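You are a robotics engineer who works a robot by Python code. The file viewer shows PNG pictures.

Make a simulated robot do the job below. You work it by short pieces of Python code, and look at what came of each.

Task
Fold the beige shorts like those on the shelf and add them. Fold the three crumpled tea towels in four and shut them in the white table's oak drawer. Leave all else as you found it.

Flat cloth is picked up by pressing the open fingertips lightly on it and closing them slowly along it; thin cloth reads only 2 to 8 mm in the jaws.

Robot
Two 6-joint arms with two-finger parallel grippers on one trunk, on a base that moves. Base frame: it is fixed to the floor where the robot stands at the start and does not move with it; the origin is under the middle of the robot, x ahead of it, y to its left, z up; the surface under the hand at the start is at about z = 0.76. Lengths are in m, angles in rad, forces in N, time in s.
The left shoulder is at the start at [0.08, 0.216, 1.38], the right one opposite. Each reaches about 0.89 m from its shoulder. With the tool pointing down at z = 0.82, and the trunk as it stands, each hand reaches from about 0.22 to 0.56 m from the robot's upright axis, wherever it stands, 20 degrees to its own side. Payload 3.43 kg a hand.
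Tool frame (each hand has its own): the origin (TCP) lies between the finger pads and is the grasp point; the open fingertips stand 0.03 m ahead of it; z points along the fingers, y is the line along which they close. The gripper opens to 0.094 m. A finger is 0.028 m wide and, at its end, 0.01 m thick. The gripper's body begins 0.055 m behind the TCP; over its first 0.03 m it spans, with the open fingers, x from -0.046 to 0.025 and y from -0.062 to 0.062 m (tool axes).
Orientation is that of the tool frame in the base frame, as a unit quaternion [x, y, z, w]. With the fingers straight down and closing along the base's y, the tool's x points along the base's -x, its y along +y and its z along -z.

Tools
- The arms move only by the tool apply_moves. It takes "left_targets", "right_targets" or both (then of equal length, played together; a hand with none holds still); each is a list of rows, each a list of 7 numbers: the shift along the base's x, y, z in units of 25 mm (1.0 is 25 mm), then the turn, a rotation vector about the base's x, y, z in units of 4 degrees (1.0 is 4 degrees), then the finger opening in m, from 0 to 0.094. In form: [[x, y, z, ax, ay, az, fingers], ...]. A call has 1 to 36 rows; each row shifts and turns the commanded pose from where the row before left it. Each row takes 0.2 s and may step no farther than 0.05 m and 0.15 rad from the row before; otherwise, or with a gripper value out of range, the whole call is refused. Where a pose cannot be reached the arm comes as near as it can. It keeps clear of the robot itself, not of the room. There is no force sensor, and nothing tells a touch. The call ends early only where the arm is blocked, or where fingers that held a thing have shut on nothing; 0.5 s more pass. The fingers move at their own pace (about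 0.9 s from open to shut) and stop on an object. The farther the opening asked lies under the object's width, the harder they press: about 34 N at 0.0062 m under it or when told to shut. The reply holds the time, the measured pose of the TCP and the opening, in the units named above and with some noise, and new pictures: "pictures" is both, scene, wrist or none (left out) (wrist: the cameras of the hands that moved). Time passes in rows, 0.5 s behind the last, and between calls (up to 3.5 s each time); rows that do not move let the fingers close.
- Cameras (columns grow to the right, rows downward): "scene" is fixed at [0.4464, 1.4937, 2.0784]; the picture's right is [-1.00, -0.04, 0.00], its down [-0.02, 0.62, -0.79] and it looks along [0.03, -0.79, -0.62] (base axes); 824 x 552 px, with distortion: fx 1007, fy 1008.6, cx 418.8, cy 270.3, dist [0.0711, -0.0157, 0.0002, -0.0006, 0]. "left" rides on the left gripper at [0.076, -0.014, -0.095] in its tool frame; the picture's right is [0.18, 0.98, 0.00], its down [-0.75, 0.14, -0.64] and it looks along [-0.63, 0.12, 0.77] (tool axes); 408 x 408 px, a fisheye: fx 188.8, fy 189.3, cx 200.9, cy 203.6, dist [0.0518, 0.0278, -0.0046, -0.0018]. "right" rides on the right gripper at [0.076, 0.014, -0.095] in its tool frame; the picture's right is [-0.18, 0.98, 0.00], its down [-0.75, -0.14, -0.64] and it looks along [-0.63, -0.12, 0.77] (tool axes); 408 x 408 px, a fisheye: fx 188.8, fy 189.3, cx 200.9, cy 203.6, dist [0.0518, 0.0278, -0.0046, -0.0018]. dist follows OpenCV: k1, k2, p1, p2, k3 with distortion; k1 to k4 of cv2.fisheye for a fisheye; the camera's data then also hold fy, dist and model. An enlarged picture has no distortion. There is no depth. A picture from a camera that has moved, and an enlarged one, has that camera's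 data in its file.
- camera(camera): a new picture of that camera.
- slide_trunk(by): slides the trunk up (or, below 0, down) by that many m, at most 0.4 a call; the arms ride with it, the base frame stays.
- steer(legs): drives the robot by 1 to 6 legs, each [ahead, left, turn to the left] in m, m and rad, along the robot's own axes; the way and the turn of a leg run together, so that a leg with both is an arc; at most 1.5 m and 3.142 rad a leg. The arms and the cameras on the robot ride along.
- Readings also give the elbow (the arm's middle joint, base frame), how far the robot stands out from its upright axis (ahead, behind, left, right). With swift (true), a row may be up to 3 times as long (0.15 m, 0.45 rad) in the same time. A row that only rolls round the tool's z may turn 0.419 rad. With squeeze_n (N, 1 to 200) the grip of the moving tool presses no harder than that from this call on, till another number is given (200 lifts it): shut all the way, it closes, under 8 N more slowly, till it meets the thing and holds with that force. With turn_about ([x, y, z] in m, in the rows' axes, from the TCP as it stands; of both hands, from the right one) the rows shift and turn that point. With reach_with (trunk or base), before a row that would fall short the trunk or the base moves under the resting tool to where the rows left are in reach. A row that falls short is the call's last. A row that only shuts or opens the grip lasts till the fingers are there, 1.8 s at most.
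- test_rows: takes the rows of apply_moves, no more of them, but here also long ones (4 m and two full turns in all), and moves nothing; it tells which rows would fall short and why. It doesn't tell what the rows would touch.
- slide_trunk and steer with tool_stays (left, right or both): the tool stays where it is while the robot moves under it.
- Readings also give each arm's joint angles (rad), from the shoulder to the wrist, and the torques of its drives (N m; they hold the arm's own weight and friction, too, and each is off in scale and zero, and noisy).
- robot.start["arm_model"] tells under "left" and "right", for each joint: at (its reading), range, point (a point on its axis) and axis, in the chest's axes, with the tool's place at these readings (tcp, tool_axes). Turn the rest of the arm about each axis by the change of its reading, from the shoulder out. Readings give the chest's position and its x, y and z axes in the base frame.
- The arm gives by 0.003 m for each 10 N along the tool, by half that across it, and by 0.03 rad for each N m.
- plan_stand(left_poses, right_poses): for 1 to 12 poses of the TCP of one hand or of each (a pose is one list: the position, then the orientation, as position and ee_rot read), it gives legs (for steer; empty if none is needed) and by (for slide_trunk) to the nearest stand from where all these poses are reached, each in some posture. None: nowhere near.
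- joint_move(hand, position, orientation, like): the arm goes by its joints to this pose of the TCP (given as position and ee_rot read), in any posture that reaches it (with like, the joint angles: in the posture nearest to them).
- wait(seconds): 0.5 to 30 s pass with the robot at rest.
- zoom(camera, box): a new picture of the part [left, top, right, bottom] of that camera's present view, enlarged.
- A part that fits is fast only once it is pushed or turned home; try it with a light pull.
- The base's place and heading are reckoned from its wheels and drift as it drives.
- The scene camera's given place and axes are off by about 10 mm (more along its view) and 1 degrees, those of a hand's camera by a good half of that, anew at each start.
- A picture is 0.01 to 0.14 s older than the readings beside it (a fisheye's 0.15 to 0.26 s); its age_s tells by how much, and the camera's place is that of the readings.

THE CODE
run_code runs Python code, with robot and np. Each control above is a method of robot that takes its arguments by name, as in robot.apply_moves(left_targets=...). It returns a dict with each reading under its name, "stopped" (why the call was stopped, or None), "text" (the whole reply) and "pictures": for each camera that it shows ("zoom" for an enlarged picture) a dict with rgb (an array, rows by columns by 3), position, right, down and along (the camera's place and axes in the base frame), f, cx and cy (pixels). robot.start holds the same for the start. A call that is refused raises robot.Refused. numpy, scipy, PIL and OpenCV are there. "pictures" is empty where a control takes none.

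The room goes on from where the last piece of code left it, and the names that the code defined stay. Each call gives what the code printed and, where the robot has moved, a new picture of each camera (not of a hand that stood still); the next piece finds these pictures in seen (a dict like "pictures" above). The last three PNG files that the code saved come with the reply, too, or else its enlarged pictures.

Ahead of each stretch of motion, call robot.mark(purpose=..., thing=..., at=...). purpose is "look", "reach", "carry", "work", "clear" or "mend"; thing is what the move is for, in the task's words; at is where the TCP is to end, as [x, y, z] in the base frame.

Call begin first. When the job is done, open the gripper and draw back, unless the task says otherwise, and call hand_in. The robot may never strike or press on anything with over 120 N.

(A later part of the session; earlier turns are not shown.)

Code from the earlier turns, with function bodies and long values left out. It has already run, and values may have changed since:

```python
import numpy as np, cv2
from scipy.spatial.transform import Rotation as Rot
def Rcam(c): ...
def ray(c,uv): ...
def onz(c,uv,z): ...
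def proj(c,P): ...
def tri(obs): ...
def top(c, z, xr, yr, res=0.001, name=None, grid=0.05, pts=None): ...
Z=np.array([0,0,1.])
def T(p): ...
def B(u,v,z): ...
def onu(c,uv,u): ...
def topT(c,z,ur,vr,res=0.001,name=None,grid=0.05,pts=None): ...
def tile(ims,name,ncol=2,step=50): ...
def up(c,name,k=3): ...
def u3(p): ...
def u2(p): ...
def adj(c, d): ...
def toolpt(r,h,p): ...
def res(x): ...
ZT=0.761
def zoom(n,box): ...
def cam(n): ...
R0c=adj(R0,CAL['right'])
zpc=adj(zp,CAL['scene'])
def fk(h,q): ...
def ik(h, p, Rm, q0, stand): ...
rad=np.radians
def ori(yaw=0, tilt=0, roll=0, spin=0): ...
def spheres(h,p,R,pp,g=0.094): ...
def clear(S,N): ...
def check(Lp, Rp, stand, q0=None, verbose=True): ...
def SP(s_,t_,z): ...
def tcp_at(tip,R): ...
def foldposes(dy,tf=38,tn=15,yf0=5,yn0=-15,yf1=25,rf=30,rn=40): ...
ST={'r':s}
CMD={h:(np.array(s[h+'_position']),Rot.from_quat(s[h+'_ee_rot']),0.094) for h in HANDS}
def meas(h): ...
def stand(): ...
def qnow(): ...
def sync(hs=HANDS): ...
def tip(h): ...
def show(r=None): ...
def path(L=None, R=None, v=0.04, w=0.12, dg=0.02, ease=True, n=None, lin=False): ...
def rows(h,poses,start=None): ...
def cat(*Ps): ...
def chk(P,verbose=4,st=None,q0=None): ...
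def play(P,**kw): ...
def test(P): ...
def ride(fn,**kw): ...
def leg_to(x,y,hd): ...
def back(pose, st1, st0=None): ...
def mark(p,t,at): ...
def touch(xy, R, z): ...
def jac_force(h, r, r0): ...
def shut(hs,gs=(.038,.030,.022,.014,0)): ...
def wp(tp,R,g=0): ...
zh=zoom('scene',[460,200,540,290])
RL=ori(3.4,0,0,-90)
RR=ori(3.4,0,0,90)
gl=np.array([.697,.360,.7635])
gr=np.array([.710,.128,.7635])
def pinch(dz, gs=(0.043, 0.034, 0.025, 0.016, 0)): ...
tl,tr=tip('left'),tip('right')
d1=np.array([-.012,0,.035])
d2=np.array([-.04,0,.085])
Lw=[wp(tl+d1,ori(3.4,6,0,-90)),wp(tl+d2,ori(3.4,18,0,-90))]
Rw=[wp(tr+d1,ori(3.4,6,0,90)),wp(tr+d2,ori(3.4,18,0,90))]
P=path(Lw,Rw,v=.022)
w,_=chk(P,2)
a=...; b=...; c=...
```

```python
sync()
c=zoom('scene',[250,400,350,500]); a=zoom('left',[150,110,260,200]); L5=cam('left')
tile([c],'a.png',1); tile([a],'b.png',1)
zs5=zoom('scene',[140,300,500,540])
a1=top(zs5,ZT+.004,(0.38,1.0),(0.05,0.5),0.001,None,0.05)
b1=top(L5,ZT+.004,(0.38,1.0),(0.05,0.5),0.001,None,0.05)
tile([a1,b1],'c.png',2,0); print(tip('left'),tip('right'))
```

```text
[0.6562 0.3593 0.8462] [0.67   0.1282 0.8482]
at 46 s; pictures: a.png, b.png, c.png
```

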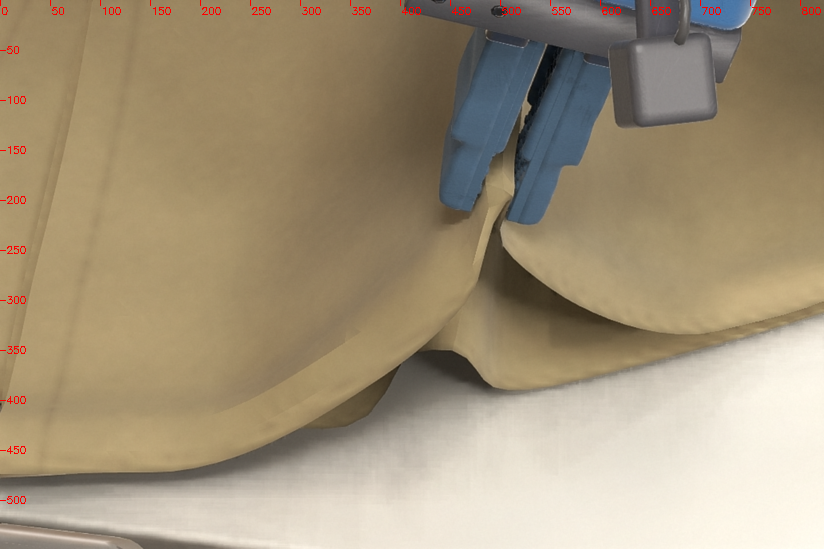

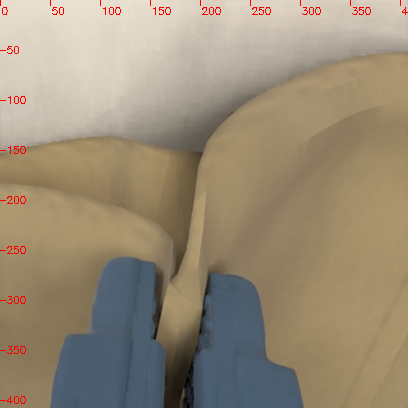

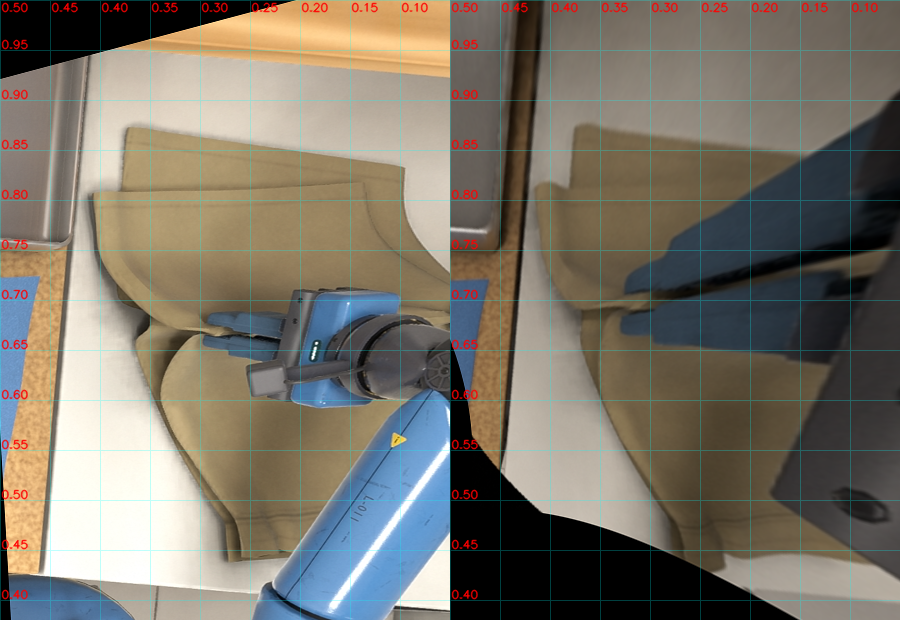

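```python
Lw=[wp([.675,.355,ZT+.036],RL,0)]; Rw=[wp([.69,.132,ZT+.04],RR,0)]
P1=path(Lw,Rw,v=.02)
mark('mend','beige shorts',wp([.677,.345,.7625],RL)[0]); play(P1); show()
c=zoom('scene',[240,400,360,510]); tile([c],'a.png',1)
```

```text
t 47.9 stopped None stand [0.1518 0.1555 0.215  1.2801]
left p [0.6752 0.3558 0.8277] T [0.6441 0.4094 0.8277] err [0.2 0.8 0.7] rot [-0.1 -0.1  0.2] g 0.0095 q [-0.27  0.41  1.5   0.   -1.91 -1.45] tq [ 0.89 11.31  8.   -0.02  0.05  0.03]
right p [0.6903 0.1313 0.831 ] T [0.6774 0.1868 0.831 ] err [ 0.3 -0.7 -0. ] rot [-0.3 -0.3  0.1] g 0.0042 q [-0.18  0.29  1.69 -0.01 -1.98 -1.24] tq [ 0.22 12.65  7.02  0.09 -0.03 -0.12]
at 48 s; pictures: scene, right, left, a.png
```

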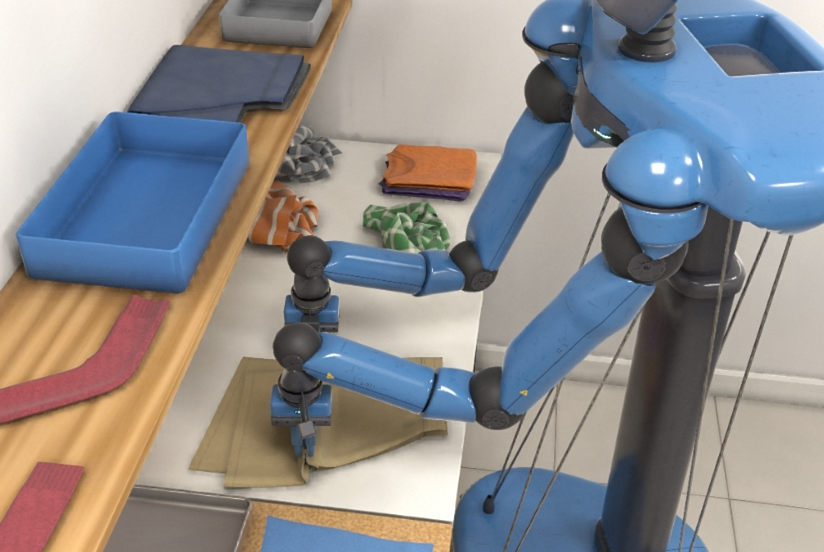

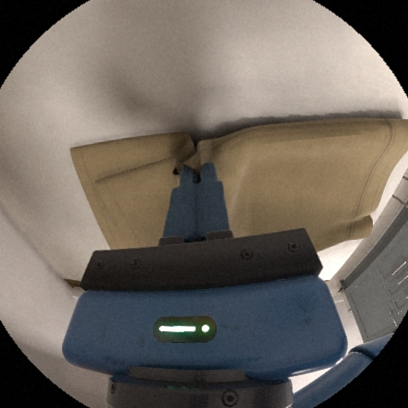

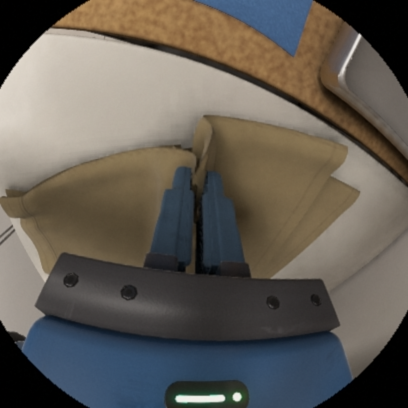

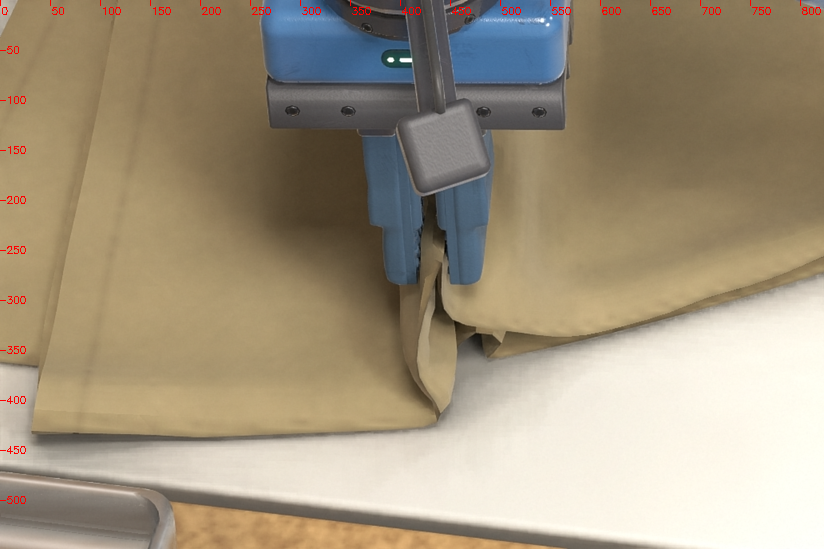

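```python
Lw=[wp([.674,.353,ZT+.032],RL,.035),wp([.672,.345,ZT+.02],RL,.07),wp([.671,.343,.7625],RL,.07)]
P1=path(Lw,None,v=.008,dg=.018)
play(P1); show()
c=zoom('scene',[240,400,360,510]); tile([c],'a.png',1)
```

```text
t 49.8 stopped None stand [0.1518 0.1555 0.215  1.2803]
left p [0.6715 0.3436 0.795 ] T [0.6414 0.3969 0.795 ] err [0.5 0.6 2.5] rot [-0.1 -0.2  0.2] g 0.0695 q [-0.3   0.38  1.44  0.   -1.82 -1.42] tq [-0.34  9.74  6.29 -0.01  0.18  0.13]
right p [0.6896 0.1313 0.8314] T [0.6767 0.1868 0.8314] err [-0.4 -0.7  0.4] rot [-0.2 -0.4  0.1] g 0.0042 q [-0.18  0.29  1.69 -0.01 -1.98 -1.24] tq [ 0.33 12.95  6.69  0.11  0.05 -0.08]
at 50 s; pictures: scene, left, a.png
```

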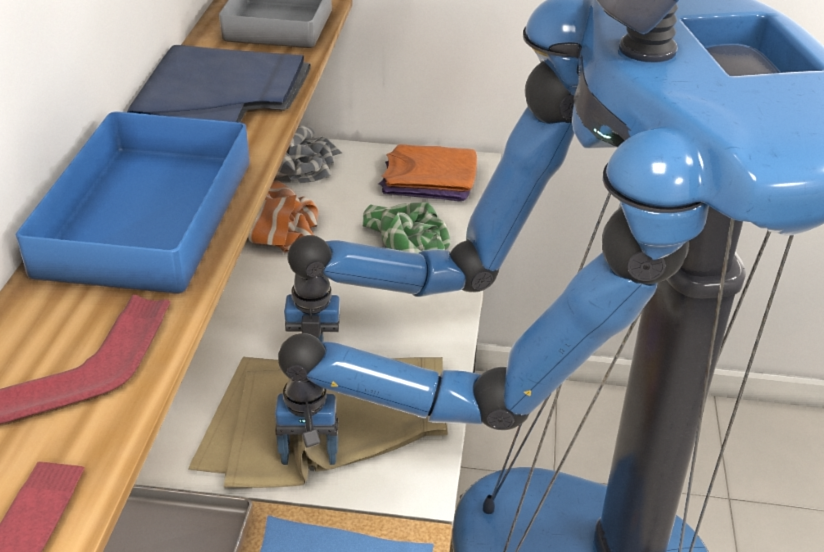

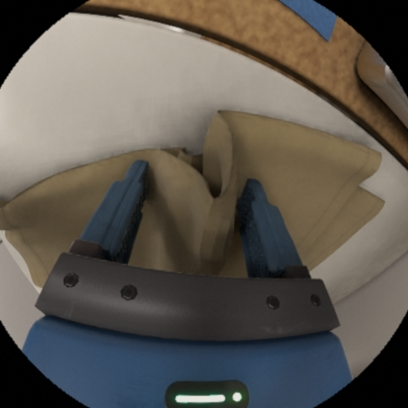

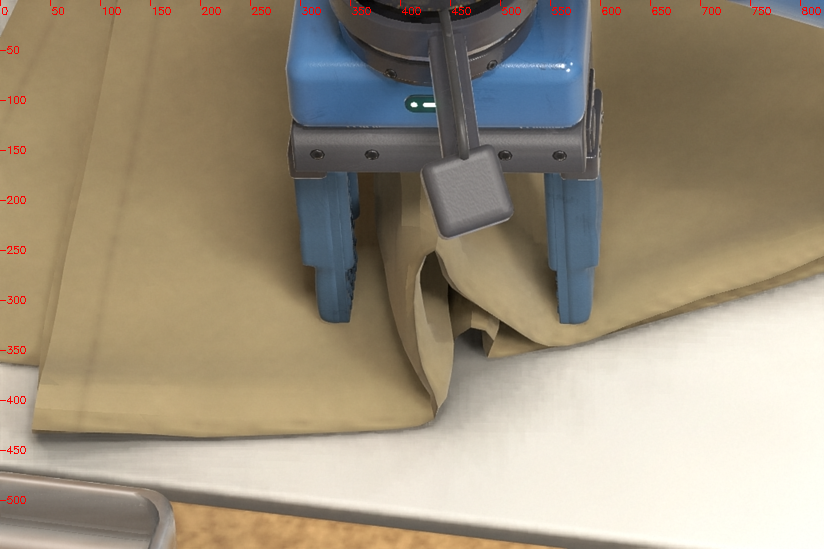

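```python
play(pinch({'left':.0005},gs=(.06,.05,.04,.03,.02,0))); show()
c=zoom('scene',[240,400,360,510]); tile([c],'a.png',1)
```

```text
t 53.3 stopped None stand [0.1518 0.1554 0.215  1.2802]
left p [0.6719 0.3431 0.7951] T [0.6419 0.3964 0.7951] err [0.9 0.1 3.7] rot [-0.3 -0.2  0.1] g 0.013 q [-0.3   0.38  1.43  0.   -1.82 -1.43] tq [ 1.35  8.75  5.67 -0.3  -0.19  0.06]
right p [0.6896 0.131  0.8312] T [0.6767 0.1865 0.8312] err [-0.4 -1.   0.2] rot [-0.2 -0.3  0.1] g 0.0042 q [-0.18  0.29  1.69 -0.01 -1.98 -1.24] tq [ 0.21 13.37  6.99  0.14 -0.05 -0.08]
at 54 s; pictures: scene, left, a.png
```

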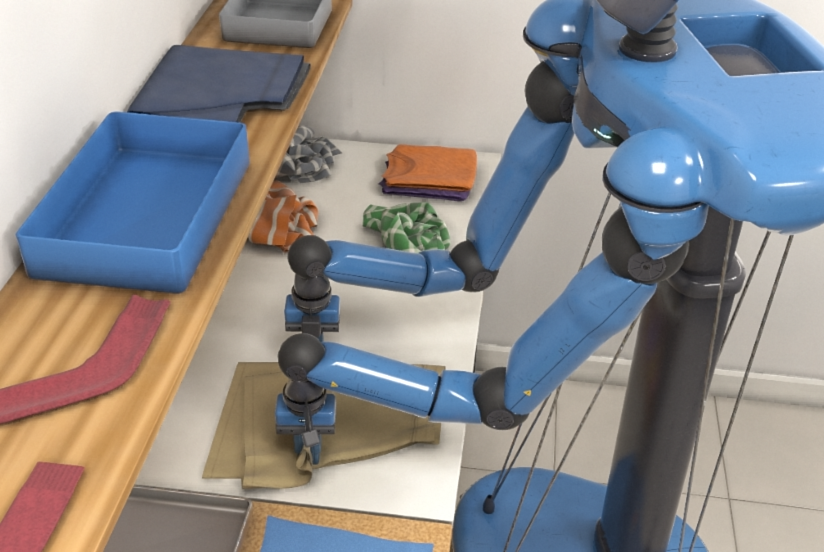

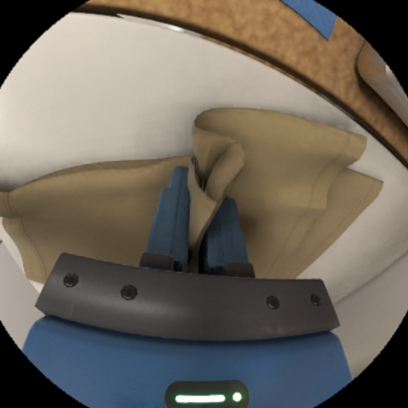

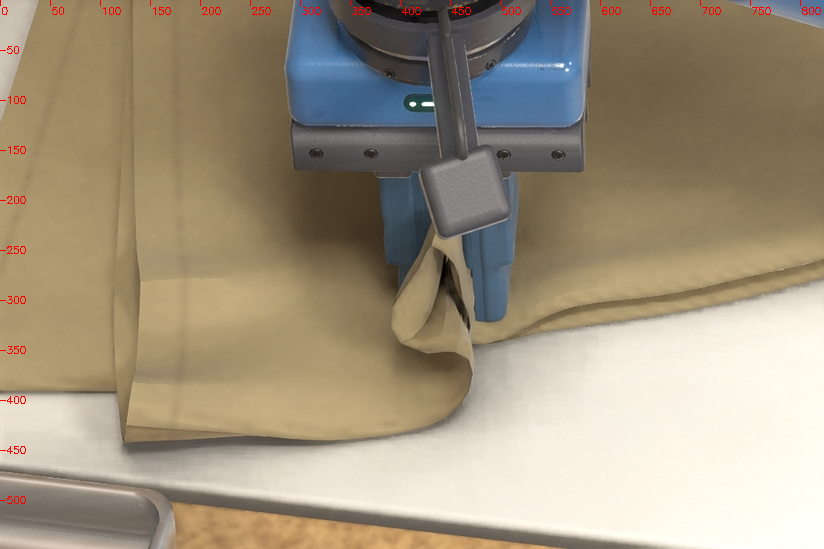

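```python
tl,tr=tip('left'),tip('right'); print(tl,tr)
Lw=[wp([.662,.345,ZT+.04],ori(3.4,6,0,-90)),wp([.635,.347,ZT+.10],ori(3.4,22,0,-90))]
Rw=[wp([.678,.131,ZT+.07],ori(3.4,10,0,90)),wp([.65,.129,ZT+.13],ori(3.4,24,0,90))]
P=path(Lw,Rw,v=.022); w,_=chk(P,2)
if w>0.005:
    mark('carry','beige shorts',B(1.0,-.16,1.2)); play(P); show()
    a=zoom('left',[80,60,320,260]);b=zoom('right',[80,60,320,260]);c=zoom('scene',[180,320,480,520])
    tile([a,b],'a.png',2,0); tile([c],'b.png',1,0)
```

```text
[0.672  0.3429 0.7651] [0.6898 0.1309 0.8012]
 0 l e0.000 q[-0.3   0.37  1.46 -0.   -1.82 -1.43] dq0.03 m0.19 (0.056, 'table', 'finger') | r e0.000 q[-0.18  0.28  1.73 -0.01 -1.97 -1.24] dq0.03 m0.04 (0.065, 'shelf', 'fore') | arms 0.113 body/body
 2 l e0.000 q[-0.3   0.31  1.67 -0.02 -1.86 -1.43] dq0.11 m0.15 (0.09, 'table', 'finger') | r e0.000 q[-0.22  0.19  1.93 -0.07 -1.94 -1.23] dq0.11 m0.06 (0.094, 'shelf', 'fore') | arms 0.113 body/body
 4 l e0.000 q[-0.32  0.2   1.91 -0.05 -1.84 -1.43] dq0.12 m0.17 (0.124, 'table', 'finger') | r e0.000 q[-0.27  0.11  2.12 -0.14 -1.93 -1.21] dq0.09 m0.08 (0.114, 'table', 'upper') | arms 0.115 body/body
 6 l e0.000 q[-0.33  0.13  2.05 -0.07 -1.81 -1.43] dq0.04 m0.20 (0.144, 'table', 'finger') | r e0.000 q[-0.31  0.07  2.23 -0.19 -1.92 -1.21] dq0.04 m0.09 (0.115, 'table', 'upper') | arms 0.117 body/body
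rows 7 worst 0.005
t 55.5 stopped None stand [0.1518 0.1555 0.215  1.2801]
left p [0.6241 0.3464 0.8889] T [0.594  0.3959 0.8889] err [0.3 0.1 0.1] rot [-0.3  0.2  0. ] g 0.0126 q [-0.33  0.13  2.06 -0.06 -1.81 -1.42] tq [ 1.38  8.59  8.29 -0.29  0.55  0.05]
right p [0.638  0.1277 0.9181] T [0.6255 0.179  0.9181] err [ 0.2 -0.6 -0.3] rot [ 0.  -0.1  0. ] g 0.0042 q [-0.31  0.06  2.24 -0.2  -1.92 -1.21] tq [ 1.03  9.67  6.53 -0.32  0.41 -0.14]
at 56 s; pictures: scene, right, left, a.png, b.png
```

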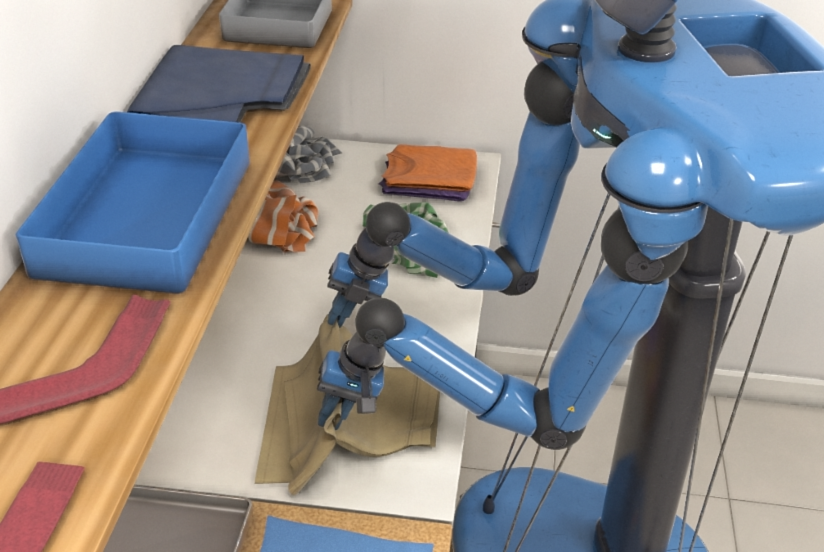

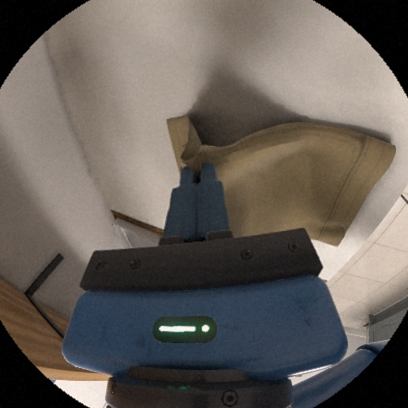

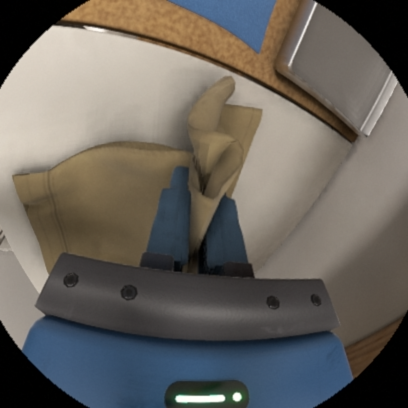

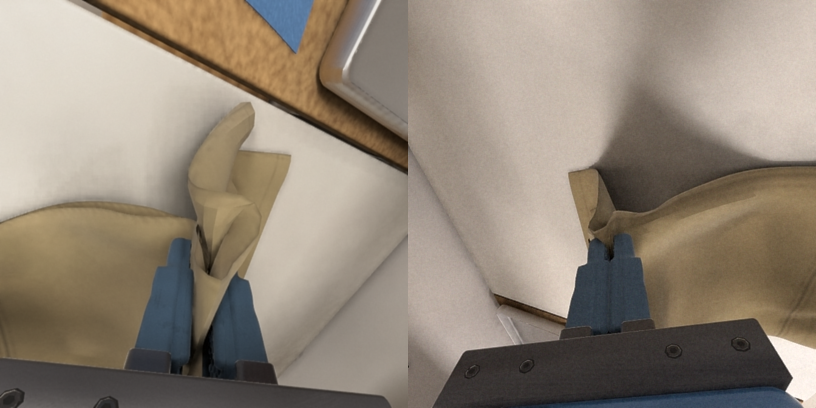

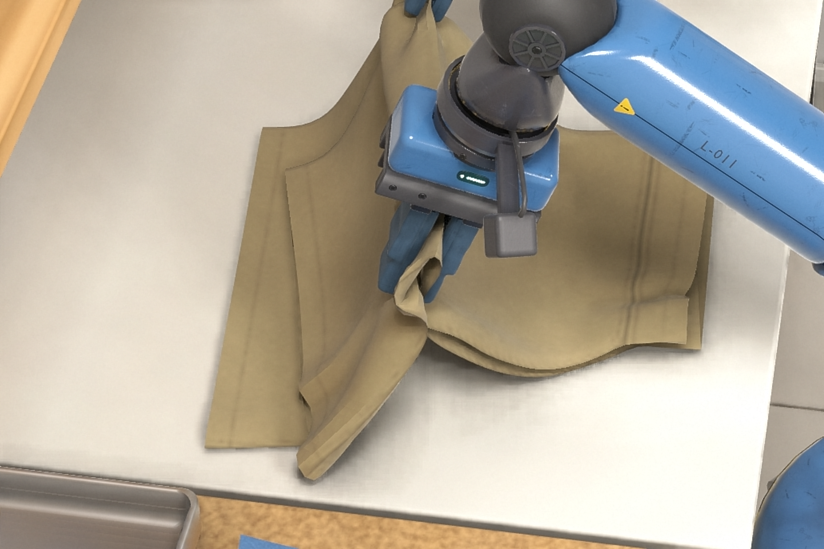

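```python
S5=cam('scene')
for zz in (1.165,1.18):
    print(zz,'pile top', T(onz(zpc,[(243,93),(716,128),(637,299),(77,333),(497,303)],zz)))
print('lower', T(onz(zpc,[(740,157),(645,330),(507,331),(484,373)],1.15)))
print('bins',T(onz(zpc,[(420,75),(750,102),(516,535)],1.147)), T(onz(zpc,[(15,338),(502,380)],1.225)))
print('handle corner',[ (T(p),e) for p,e in [tri([(zh,(437,362)),(R0c,u3((303,22)))])]])
for zz in (.66,.69,.72): print(zz,T(onz(zh,[(437,362),(452,180)],zz)))
# stays: points on the left front stay in the present picture, in the plane through its foot and the trunk
st=stand(); Rb=Rot.from_euler('z',st[2])
for uv in [(489,505),(545,385),(608,278)]:
    d=ray(S5,uv)[0]; o=S5['position']; dl=Rb.inv().apply(d); ol=Rb.inv().apply(o-np.array([st[0],st[1],0]))
    print([np.round(ol+dl*(y-ol[1])/dl[1],3) for y in (.118,.09,.06)])
zs6=zoom('scene',[440,150,824,552]); tile([zs6],'a.png',1)
```

```text
1.165 pile top [[ 1.0526 -0.3053  1.165 ]
 [ 0.7839 -0.3035  1.165 ]
 [ 0.7818 -0.1097  1.165 ]
 [ 1.0492 -0.0339  1.165 ]
 [ 0.8508 -0.095   1.165 ]]
1.18 pile top [[ 1.0408 -0.2758  1.18  ]
 [ 0.7764 -0.2739  1.18  ]
 [ 0.7743 -0.0833  1.18  ]
 [ 1.0374 -0.0087  1.18  ]
 [ 0.8422 -0.0688  1.18  ]]
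lower [[ 0.7706 -0.3005  1.15  ]
 [ 0.7776 -0.1052  1.15  ]
 [ 0.8466 -0.0937  1.15  ]
 [ 0.8469 -0.0508  1.15  ]]
bins [[ 0.9745 -0.3786  1.147 ]
 [ 0.7809 -0.3737  1.147 ]
 [ 0.7937  0.0884  1.147 ]] [[1.0289 0.0756 1.225 ]
 [0.7954 0.0793 1.225 ]]
handle corner [(array([ 0.3501, -0.3264,  0.6772]), [0.000611343649514615, 0.000611343649514611])]
0.66 [[ 0.3499 -0.3494  0.66  ]
 [ 0.3515 -0.4681  0.66  ]]
0.69 [[ 0.3493 -0.3102  0.69  ]
 [ 0.3509 -0.4265  0.69  ]]
0.72 [[ 0.3488 -0.2711  0.72  ]
 [ 0.3503 -0.3848  0.72  ]]
[array([0.238, 0.118, 0.642]), array([0.23 , 0.09 , 0.606]), array([0.221, 0.06 , 0.567])]
[array([0.161, 0.118, 0.93 ]), array([0.151, 0.09 , 0.901]), array([0.14 , 0.06 , 0.869])]
[array([0.083, 0.118, 1.143]), array([0.07 , 0.09 , 1.119]), array([0.057, 0.06 , 1.094])]
at 56 s; pictures: a.png
```

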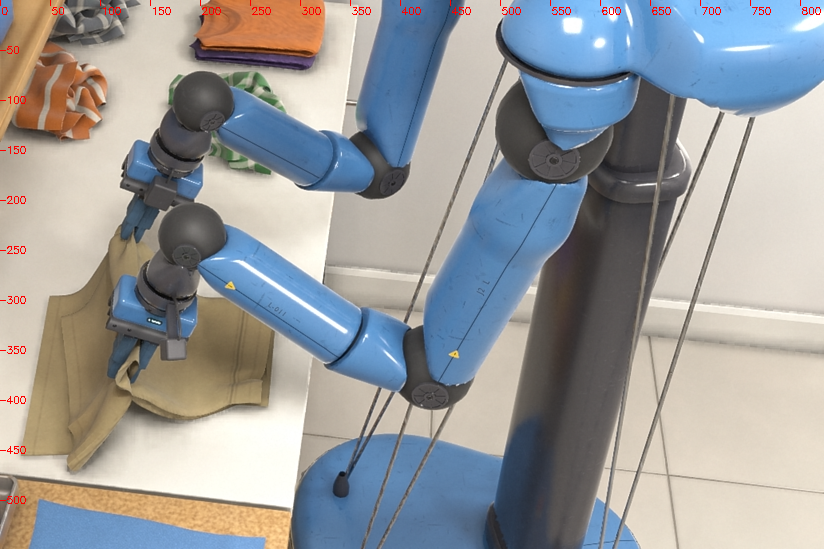

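```python
A0=-4.65
def TS(u,v,hd,cz): p=B(u,v,0); return (p[0],p[1],rad(A0+hd),cz)
stS=TS(.18,-.15,0,1.50)
def oL(t,yaw=0): return ori(A0+yaw,t,0,-90)
def oR(t,yaw=0): return ori(A0+yaw,t,0,90)
for t in (55,65,75):
    print(t); check([wp(B(.70,-.04,1.44),oL(t))],[wp(B(.70,-.26,1.47),oR(t))],stS)
print('lay')
check([wp(B(.77,-.04,1.42),oL(58)),wp(B(.87,-.04,1.32),oL(45)),wp(B(.975,-.04,1.205),oL(35)),wp(B(1.02,-.04,1.25),oL(42))],[wp(B(.77,-.26,1.45),oR(58)),wp(B(.89,-.26,1.33),oR(45)),wp(B(1.01,-.26,1.205),oR(38)),wp(B(1.025,-.26,1.24),oR(42))],stS)
pL=back(wp(B(.70,-.04,1.44),oL(65)),stS); pR=back(wp(B(.70,-.26,1.47),oR(65)),stS); print(pL[0],pR[0],T(pL[0]),T(pR[0]))
```

```text
55
 0 l e0.114 q[-0.42  0.75  2.55 -0.47 -2.01 -1.66] dq1.66 m0.00 (0.211, 'shelf', 'upper') | r e0.146 q[-0.43  0.87  2.53 -0.53 -2.01 -1.73] dq1.73 m0.00 (0.207, 'shelf', 'upper') | arms 0.090 upper/upper
65
 0 l e0.016 q[-0.44  0.59  2.57 -0.45 -2.01 -1.6 ] dq1.60 m0.00 (0.234, 'shelf', 'upper') | r e0.047 q[-0.44  0.71  2.57 -0.48 -2.01 -1.65] dq1.65 m0.00 (0.216, 'shelf', 'upper') | arms 0.115 upper/upper
75
 0 l e0.045 q[-0.46  0.42  2.57 -0.45 -1.78 -1.55] dq1.55 m0.00 (0.248, 'bluebin', 'finger') | r e0.041 q[-0.46  0.55  2.57 -0.47 -1.89 -1.6 ] dq1.60 m0.00 (0.244, 'shelf', 'upper') | arms 0.111 fore/fore
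lay
 0 l e0.000 q[-0.33  0.65  2.36 -0.31 -2.   -1.52] dq1.52 m0.00 (0.214, 'shelf', 'upper') | r e0.025 q[-0.33  0.75  2.34 -0.32 -2.01 -1.55] dq1.55 m0.00 (0.202, 'shelf', 'upper') | arms 0.119 body/body
 1 l e0.000 q[-0.23  0.67  1.9  -0.17 -1.8  -1.44] dq0.45 m0.21 (0.135, 'bluebin', 'finger') | r e0.000 q[-0.22  0.72  1.82 -0.16 -1.77 -1.44] dq0.51 m0.23 (0.157, 'greybin', 'finger') | arms 0.117 body/body
 2 l e0.000 q[-0.18  0.83  1.23 -0.1  -1.45 -1.41] dq0.67 m0.55 (0.058, 'bluebin', 'cam') | r e0.000 q[-0.17  0.9   1.06 -0.11 -1.31 -1.41] dq0.76 m0.70 (0.043, 'wall', 'finger') | arms 0.119 body/body
 3 l e0.000 q[-0.17  0.93  1.11 -0.12 -1.32 -1.41] dq0.13 m0.69 (0.034, 'wall', 'finger') | r e0.000 q[-0.17  0.93  1.07 -0.12 -1.28 -1.41] dq0.03 m0.73 (0.029, 'wall', 'finger') | arms 0.116 body/body
[0.6098 0.3681 1.2328] [0.6567 0.1532 1.2628] [0.5779 0.4163 1.2328] [0.6422 0.2059 1.2628]
at 56 s; pictures: none, as the robot has not moved
```

```python
stS=TS(.16,-.15,0,1.505)
for t,u in ((64,.735),(68,.735),(72,.735),(68,.72)):
    print(t,u); check([wp(B(u,-.04,1.425),oL(t))],[wp(B(u,-.26,1.455),oR(t))],stS)
check([wp(B(.975,-.04,1.205),oL(32)),wp(B(1.02,-.04,1.25),oL(42))],[wp(B(1.01,-.26,1.205),oR(38)),wp(B(1.025,-.26,1.24),oR(42))],stS)
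pL=back(wp(B(.735,-.04,1.425),oL(68)),stS); pR=back(wp(B(.735,-.26,1.455),oR(68)),stS); print(T(pL[0]+pL[1].apply([0,0,.03])),T(pR[0]+pR[1].apply([0,0,.03])))
Lw=[wp([.63,.355,ZT+.22],ori(8,40,0,-90)),pL]; Rw=[wp([.66,.137,ZT+.25],ori(8,43,0,90)),pR]
P=path(Lw,Rw,v=.035); chk(P,2); test(P); print(leg_to(*stS[:3]))
```

```text
64 0.735
 0 l e0.000 q[-0.36  0.56  2.45 -0.34 -1.9  -1.52] dq1.52 m0.11 (0.227, 'bluebin', 'finger') | r e0.000 q[-0.36  0.66  2.43 -0.35 -1.98 -1.55] dq1.55 m0.02 (0.235, 'shelf', 'upper') | arms 0.119 body/body
68 0.735
 0 l e0.000 q[-0.36  0.5   2.47 -0.35 -1.8  -1.51] dq1.51 m0.10 (0.225, 'bluebin', 'finger') | r e0.000 q[-0.36  0.61  2.46 -0.35 -1.89 -1.54] dq1.54 m0.10 (0.245, 'shelf', 'upper') | arms 0.119 body/body
72 0.735
 0 l e0.000 q[-0.37  0.45  2.49 -0.35 -1.69 -1.5 ] dq1.50 m0.08 (0.223, 'bluebin', 'finger') | r e0.000 q[-0.37  0.55  2.48 -0.36 -1.79 -1.53] dq1.53 m0.08 (0.249, 'side', 'upper') | arms 0.119 body/body
68 0.72
 0 l e0.000 q[-0.38  0.49  2.52 -0.37 -1.83 -1.52] dq1.52 m0.05 (0.23, 'bluebin', 'finger') | r e0.000 q[-0.38  0.6   2.51 -0.38 -1.92 -1.56] dq1.56 m0.06 (0.248, 'shelf', 'upper') | arms 0.119 body/body
 0 l e0.000 q[-0.17  0.93  1.03 -0.09 -1.41 -1.41] dq1.41 m0.60 (0.062, 'bluebin', 'cam') | r e0.000 q[-0.17  0.97  0.9  -0.11 -1.22 -1.4 ] dq1.40 m0.79 (0.043, 'wall', 'finger') | arms 0.118 body/body
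 1 l e0.000 q[-0.17  0.99  0.97 -0.12 -1.24 -1.41] dq0.18 m0.77 (0.034, 'wall', 'finger') | r e0.000 q[-0.17  1.    0.91 -0.12 -1.19 -1.4 ] dq0.03 m0.81 (0.029, 'wall', 'finger') | arms 0.116 body/body
[0.6566 0.4403 1.2001] [0.7208 0.2299 1.2301]
 0 l e0.000 q[-0.33  0.13  2.1  -0.08 -1.81 -1.42] dq0.04 m0.20 (0.157, 'table', 'finger') | r e0.000 q[-0.32  0.07  2.27 -0.21 -1.92 -1.22] dq0.03 m0.09 (0.115, 'table', 'upper') | arms 0.117 body/body
 2 l e0.000 q[-0.36  0.11  2.28 -0.15 -1.83 -1.4 ] dq0.09 m0.18 (0.16, 'shelf', 'body') | r e0.000 q[-0.35  0.09  2.41 -0.28 -1.92 -1.28] dq0.07 m0.09 (0.113, 'shelf', 'body') | arms 0.118 body/body
 4 l e0.000 q[-0.39  0.15  2.42 -0.22 -1.85 -1.4 ] dq0.06 m0.15 (0.162, 'shelf', 'body') | r e0.000 q[-0.39  0.16  2.52 -0.34 -1.93 -1.36] dq0.05 m0.04 (0.116, 'table', 'upper') | arms 0.118 body/body
 6 l e0.000 q[-0.39  0.25  2.49 -0.28 -1.87 -1.43] dq0.05 m0.07 (0.149, 'shelf', 'finger') | r e0.000 q[-0.4   0.3   2.56 -0.38 -1.96 -1.44] dq0.07 m0.00 (0.095, 'shelf', 'finger') | arms 0.118 body/body
 8 l e0.000 q[-0.39  0.36  2.51 -0.33 -1.86 -1.48] dq0.06 m0.05 (0.133, 'shelf', 'finger') | r e0.000 q[-0.39  0.45  2.54 -0.38 -1.96 -1.5 ] dq0.08 m0.02 (0.08, 'shelf', 'finger') | arms 0.119 body/body
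10 l e0.000 q[-0.37  0.48  2.48 -0.34 -1.82 -1.51] dq0.05 m0.08 (0.124, 'shelf', 'finger') | r e0.000 q[-0.37  0.58  2.48 -0.36 -1.91 -1.54] dq0.06 m0.09 (0.078, 'bluebin', 'finger') | arms 0.119 body/body
11 l e0.000 q[-0.36  0.51  2.47 -0.35 -1.8  -1.51] dq0.02 m0.09 (0.124, 'shelf', 'finger') | r e0.000 q[-0.36  0.61  2.46 -0.35 -1.89 -1.54] dq0.03 m0.10 (0.074, 'bluebin', 'finger') | arms 0.119 body/body
rows 12 worst 0.001
every row is in reach
[-0.025834725750843494, -0.31812681424589484, -0.29615781021773635]
at 56 s; pictures: scene
```

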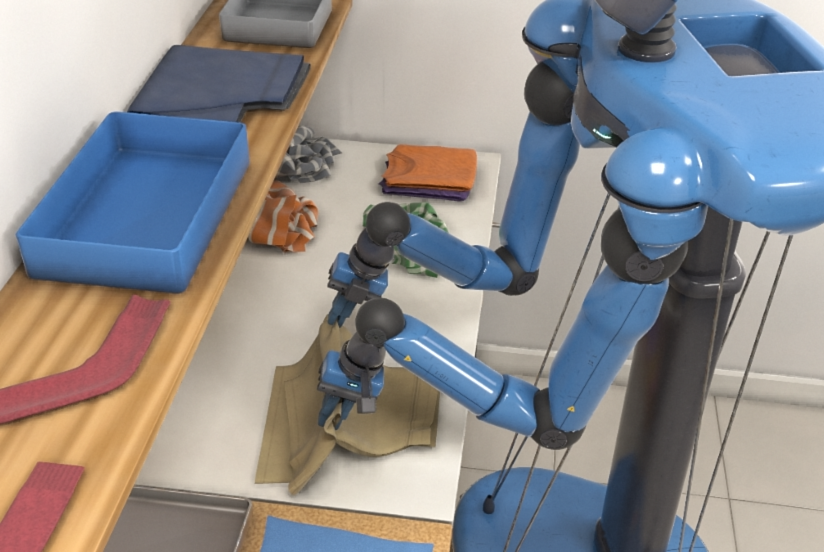

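```python
mark('carry','beige shorts',B(1.0,-.16,1.2))
ride(robot.slide_trunk,by=float(stS[3]-stand()[3])); show()
pL=back(wp(B(.735,-.04,1.425),oL(68)),stS); pR=back(wp(B(.735,-.26,1.455),oR(68)),stS)
Lw=[wp([.645,.357,1.25],ori(9,44,0,-90)),pL]; Rw=[wp([.678,.14,1.28],ori(9,46,0,90)),pR]
P=path(Lw,Rw,v=.035); w,_=chk(P,3)
if w>0:
    play(P); show()
    c=zoom('scene',[180,0,480,300]); tile([c],'a.png',1)
```

```text
t 59.0 stopped None stand [0.1518 0.1555 0.215  1.505 ]
left p [0.624  0.3466 1.1126] T [0.5938 0.396  1.1126] err [0. 0. 0.] rot [0. 0. 0.] g 0.0126 q [-0.33  0.13  2.06 -0.06 -1.81 -1.42] tq [ 1.4   8.72  9.18 -0.31  0.55  0.04]
right p [0.6379 0.1278 1.1419] T [0.6254 0.1791 1.1419] err [0. 0. 0.] rot [0. 0. 0.] g 0.0042 q [-0.31  0.06  2.24 -0.2  -1.92 -1.21] tq [ 0.52  9.65  7.28 -0.4   0.43 -0.1 ]
 0 l e0.000 q[-0.33  0.14  2.08 -0.07 -1.82 -1.42] dq0.03 m0.19 (0.134, 'shelf', 'body') | r e0.000 q[-0.31  0.07  2.26 -0.21 -1.92 -1.22] dq0.02 m0.09 (0.108, 'shelf', 'finger') | arms 0.118 body/body
 3 l e0.000 q[-0.37  0.17  2.3  -0.17 -1.86 -1.4 ] dq0.07 m0.15 (0.157, 'shelf', 'finger') | r e0.000 q[-0.34  0.16  2.44 -0.28 -1.96 -1.33] dq0.05 m0.04 (0.131, 'bluebin', 'finger') | arms 0.117 body/body
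 6 l e0.000 q[-0.39  0.28  2.46 -0.28 -1.89 -1.43] dq0.04 m0.11 (0.187, 'bluebin', 'finger') | r e0.000 q[-0.36  0.33  2.53 -0.34 -1.98 -1.45] dq0.06 m0.02 (0.157, 'bluebin', 'finger') | arms 0.118 body/body
 9 l e0.000 q[-0.38  0.44  2.49 -0.34 -1.84 -1.49] dq0.06 m0.08 (0.221, 'bluebin', 'finger') | r e0.000 q[-0.37  0.53  2.5  -0.36 -1.94 -1.52] dq0.07 m0.07 (0.208, 'bluebin', 'finger') | arms 0.118 body/body
11 l e0.000 q[-0.36  0.51  2.47 -0.35 -1.8  -1.51] dq0.02 m0.09 (0.24, 'bluebin', 'finger') | r e0.000 q[-0.36  0.61  2.46 -0.35 -1.89 -1.54] dq0.02 m0.10 (0.236, 'bluebin', 'finger') | arms 0.119 body/body
rows 12 worst 0.003
t 62.1 stopped None stand [0.1518 0.1555 0.215  1.505 ]
left p [0.6638 0.3803 1.4369] T [0.6308 0.4329 1.4369] err [0.9 0.6 0.7] rot [ 0.  -0.   0.1] g 0.0115 q [-0.37  0.51  2.48 -0.35 -1.81 -1.51] tq [ 1.44 10.28  4.46 -0.51  1.73  0.07]
right p [0.7107 0.1654 1.4672] T [0.695  0.2225 1.4672] err [0.8 0.6 1. ] rot [-0.2  0.2  0.2] g 0.004 q [-0.36  0.61  2.47 -0.35 -1.9  -1.55] tq [ 1.41 14.71  3.83 -0.46  1.42 -0.12]
at 63 s; pictures: scene, right, left, a.png
```

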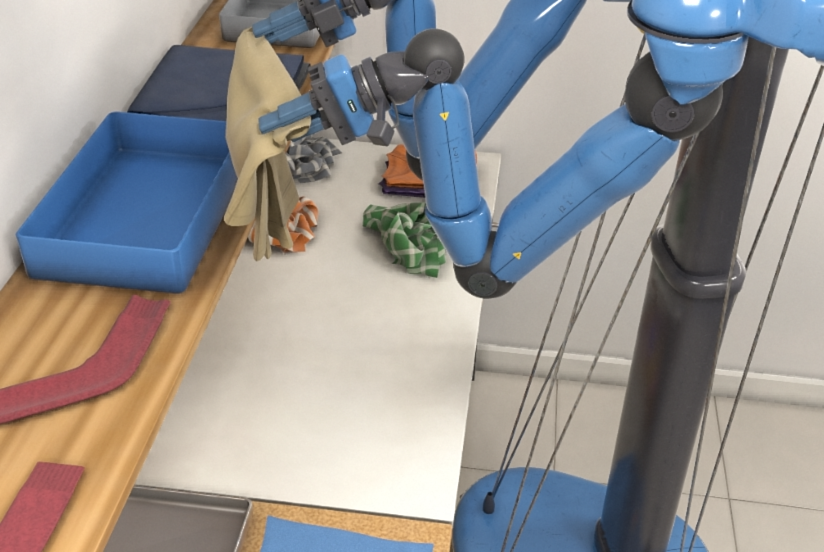

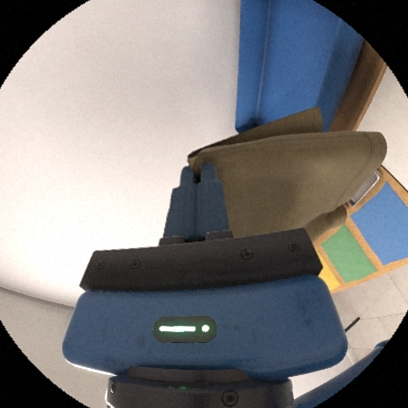

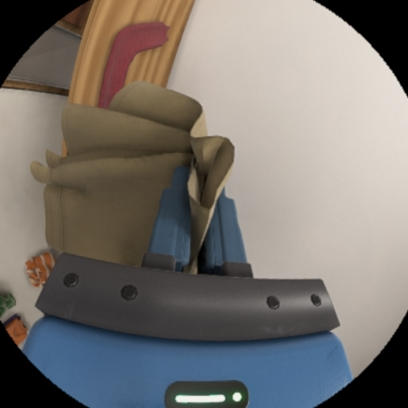

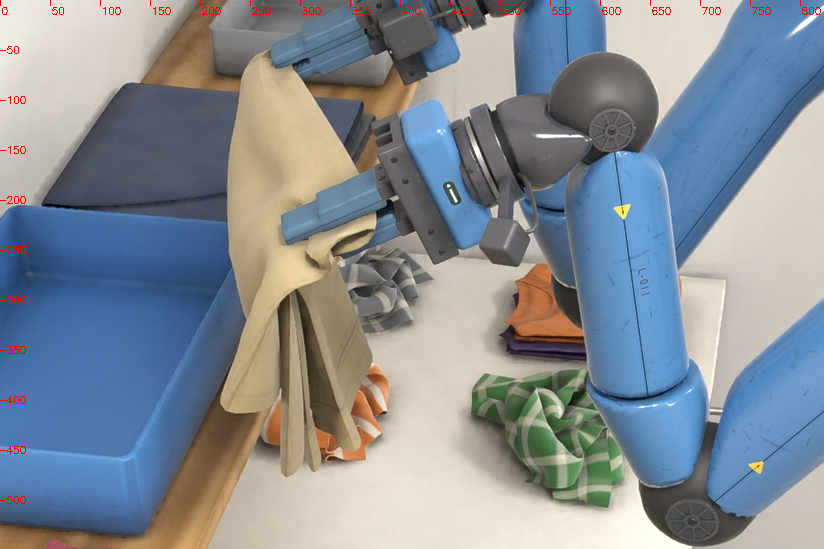

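```python
mark('carry','beige shorts',B(1.0,-.16,1.2))
ride(robot.steer,legs=[leg_to(*stS[:3])]); show()
c=zoom('scene',[150,0,400,170]); L6=cam('left');R6=cam('right'); S6=cam('scene'); tile([c],'a.png',1); up(L6,'b.png',2);up(R6,'c.png',2); print(T(tip('left')),T(tip('right')))
```

```text
t 66.3 stopped None stand [ 0.1504 -0.1562 -0.069   1.5051]
left p [ 0.7036 -0.0882  1.4372] T [ 0.7084 -0.0309  1.4372] err [0. 0. 0.] rot [0. 0. 0.] g 0.0115 q [-0.37  0.51  2.48 -0.35 -1.81 -1.51] tq [ 1.57 10.61  4.03 -0.52  1.6   0.  ]
right p [ 0.6887 -0.3078  1.4671] T [ 0.7114 -0.251   1.4671] err [0. 0. 0.] rot [0. 0. 0.] g 0.004 q [-0.36  0.61  2.47 -0.35 -1.9  -1.55] tq [ 1.39 14.98  3.56 -0.28  1.5  -0.06]
[ 0.7362 -0.0304  1.4259] [ 0.7392 -0.2505  1.4558]
at 67 s; pictures: scene, right, left, a.png, b.png, c.png
```

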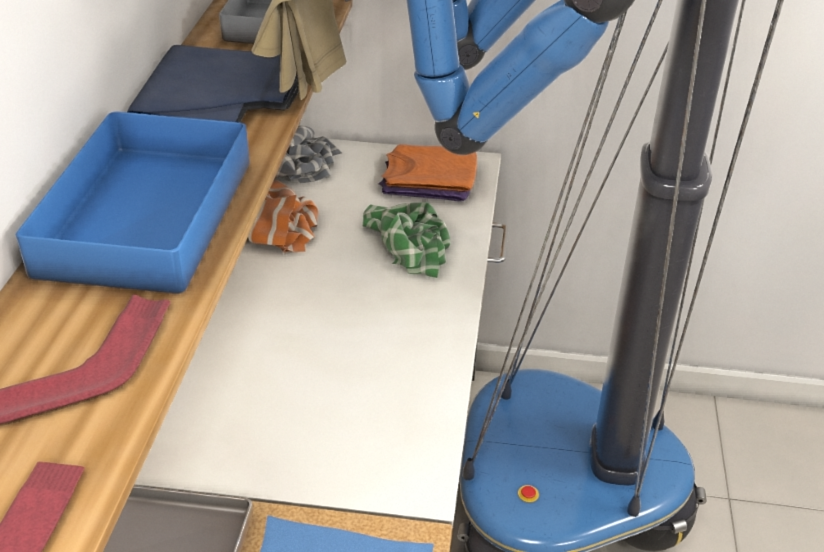

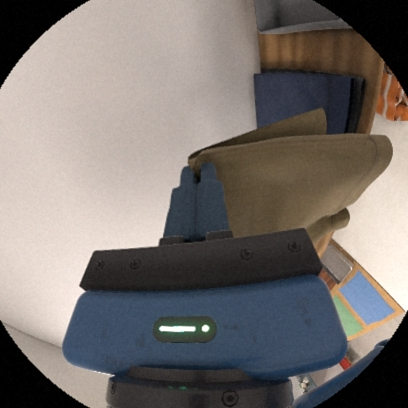

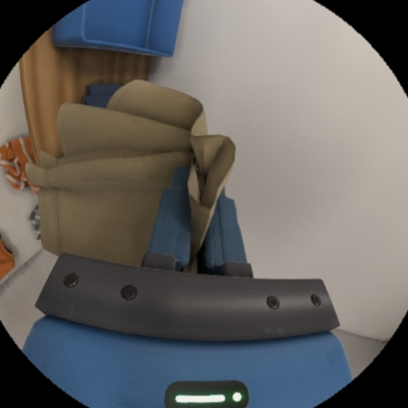

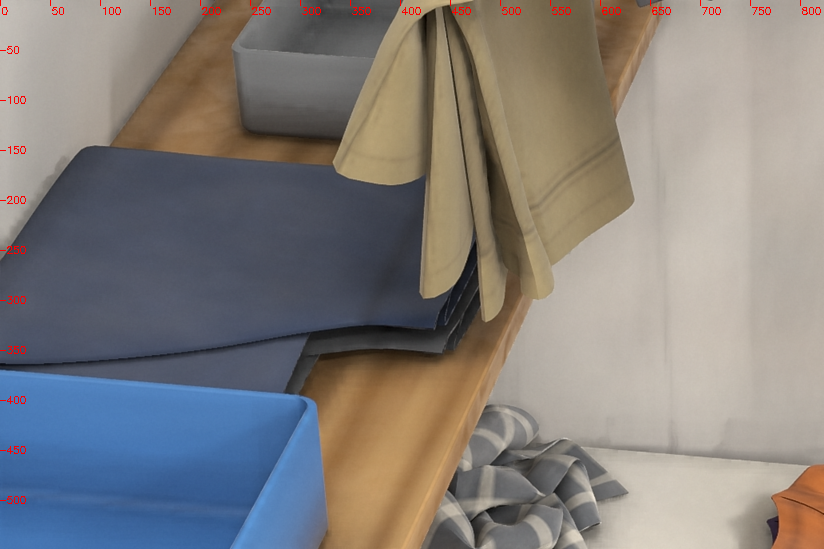

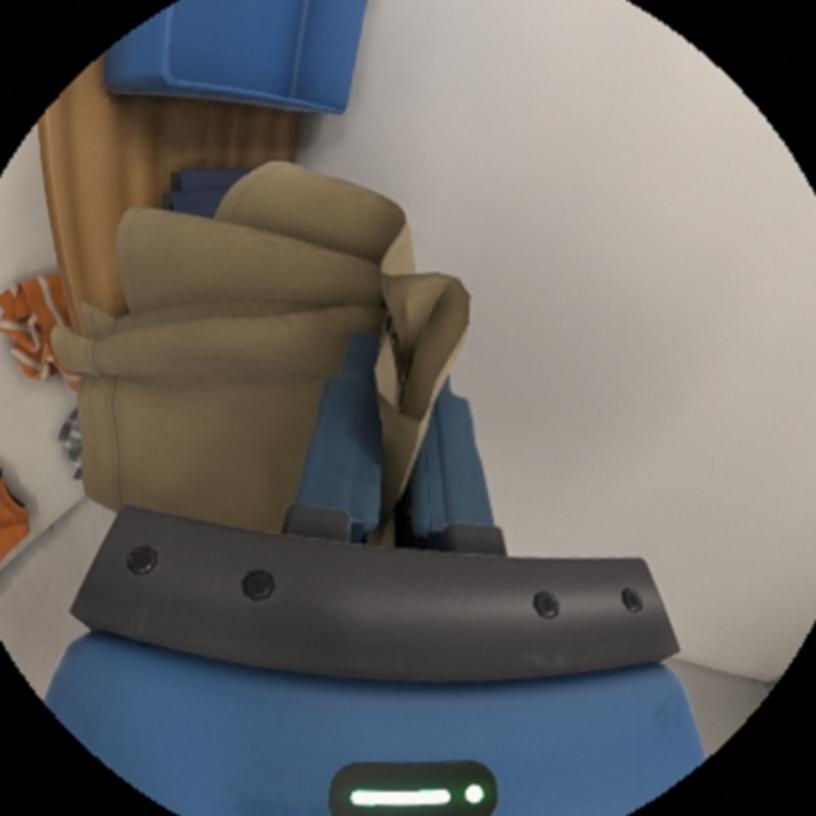

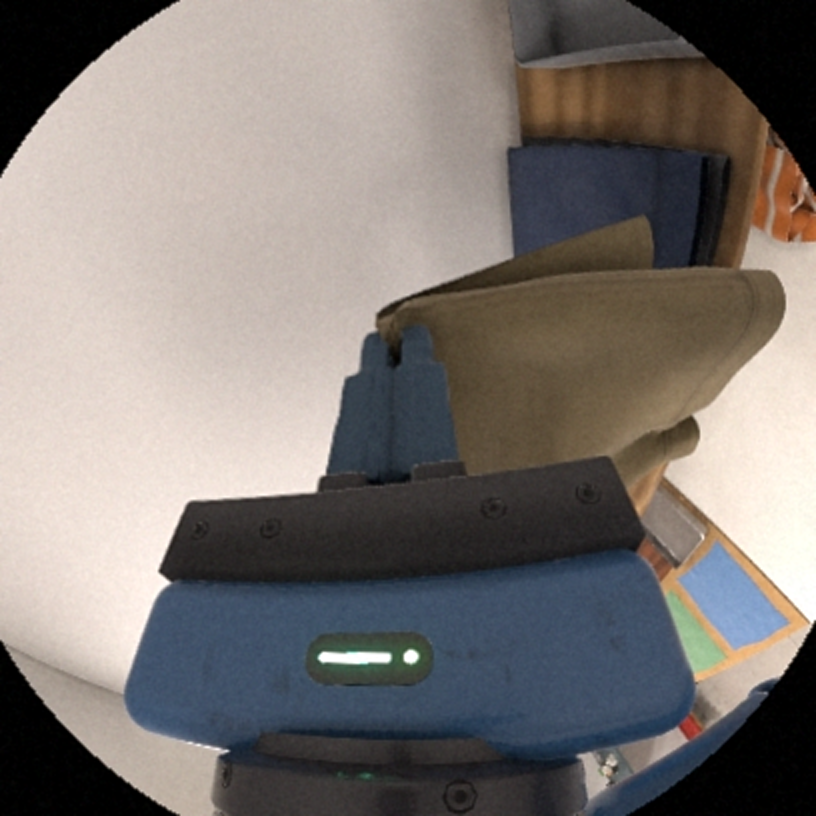

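```python
def pr(n,o): p,e=tri(o); print(n,T(p),np.round(e,4))
print('elbow reproj',proj(S6,ST['r']['left_elbow']),'(seen about 460,131)')
pr('pile far right',[(R6,u2((509,150))),(c,(90,147))])
pr('pile waist right',[(R6,u2((702,152))),(zpc,(716,128))])
pr('grey waist right',[(R6,u2((727,157))),(zpc,(740,157))])
pr('greybin corner',[(R6,u2((518,64))),(c,(234,47))])
pr('bluebin rim front',[(L6,u2((168,82))),(c,(314,402))])
print('shelf edge',T(onz(R6,[u2((765,125)),u2((745,260))],1.145)),T(onz(L6,[u2((42,120)),u2((62,275))],1.145)))
print('wall',T(onz(R6,[u2((520,100))],1.145)),T(onz(L6,[u2((297,140))],1.145)))
print('pile left',T(onz(L6,[u2((175,172)),u2((250,168)),u2((165,195))],1.16)))
pr('waist fold corner',[(R6,u2((780,290))),(c,(633,203))])
pr('lower waist left',[(L6,u2((82,305))),(c,(490,318))])
pr('upper waist left',[(L6,u2((55,345))),(c,(540,298))])
pr('lower hem',[(L6,u2((125,210))),(c,(425,297))])
pr('upper hem',[(L6,u2((275,162))),(c,(335,165))])
```

```text
elbow reproj [[461.6537 125.7673]] (seen about 460,131)
pile far right [ 1.0406 -0.2879  1.1705] [0.0038 0.0038]
pile waist right [ 0.7842 -0.304   1.1648] [0.0002 0.0002]
grey waist right [ 0.7705 -0.3022  1.1489] [0.0006 0.0006]
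greybin corner [ 0.9735 -0.3844  1.1993] [0.0031 0.0031]
bluebin rim front [0.8018 0.0714 1.2223] [0.0047 0.0047]
shelf edge [[ 0.7436 -0.3313  1.145 ]
 [ 0.7387 -0.2237  1.145 ]] [[ 0.7576  0.0523  1.145 ]
 [ 0.7543 -0.0607  1.145 ]]
wall [[ 1.0366 -0.349   1.145 ]] [[1.068  0.0291 1.145 ]]
pile left [[ 0.8644  0.0025  1.16  ]
 [ 0.9648 -0.0012  1.16  ]
 [ 0.8525 -0.0161  1.16  ]]
waist fold corner [ 0.6885 -0.2284  1.1929] [0.0017 0.0017]
lower waist left [ 0.7385 -0.0665  1.1997] [0.0019 0.0019]
upper waist left [ 0.7114 -0.0816  1.2054] [0.0001 0.0001]
lower hem [ 0.7556 -0.0011  1.2462] [0.0013 0.0013]
upper hem [0.7868 0.0289 1.3329] [0.0014 0.0014]
at 67 s; pictures: none, as the robot has not moved
```

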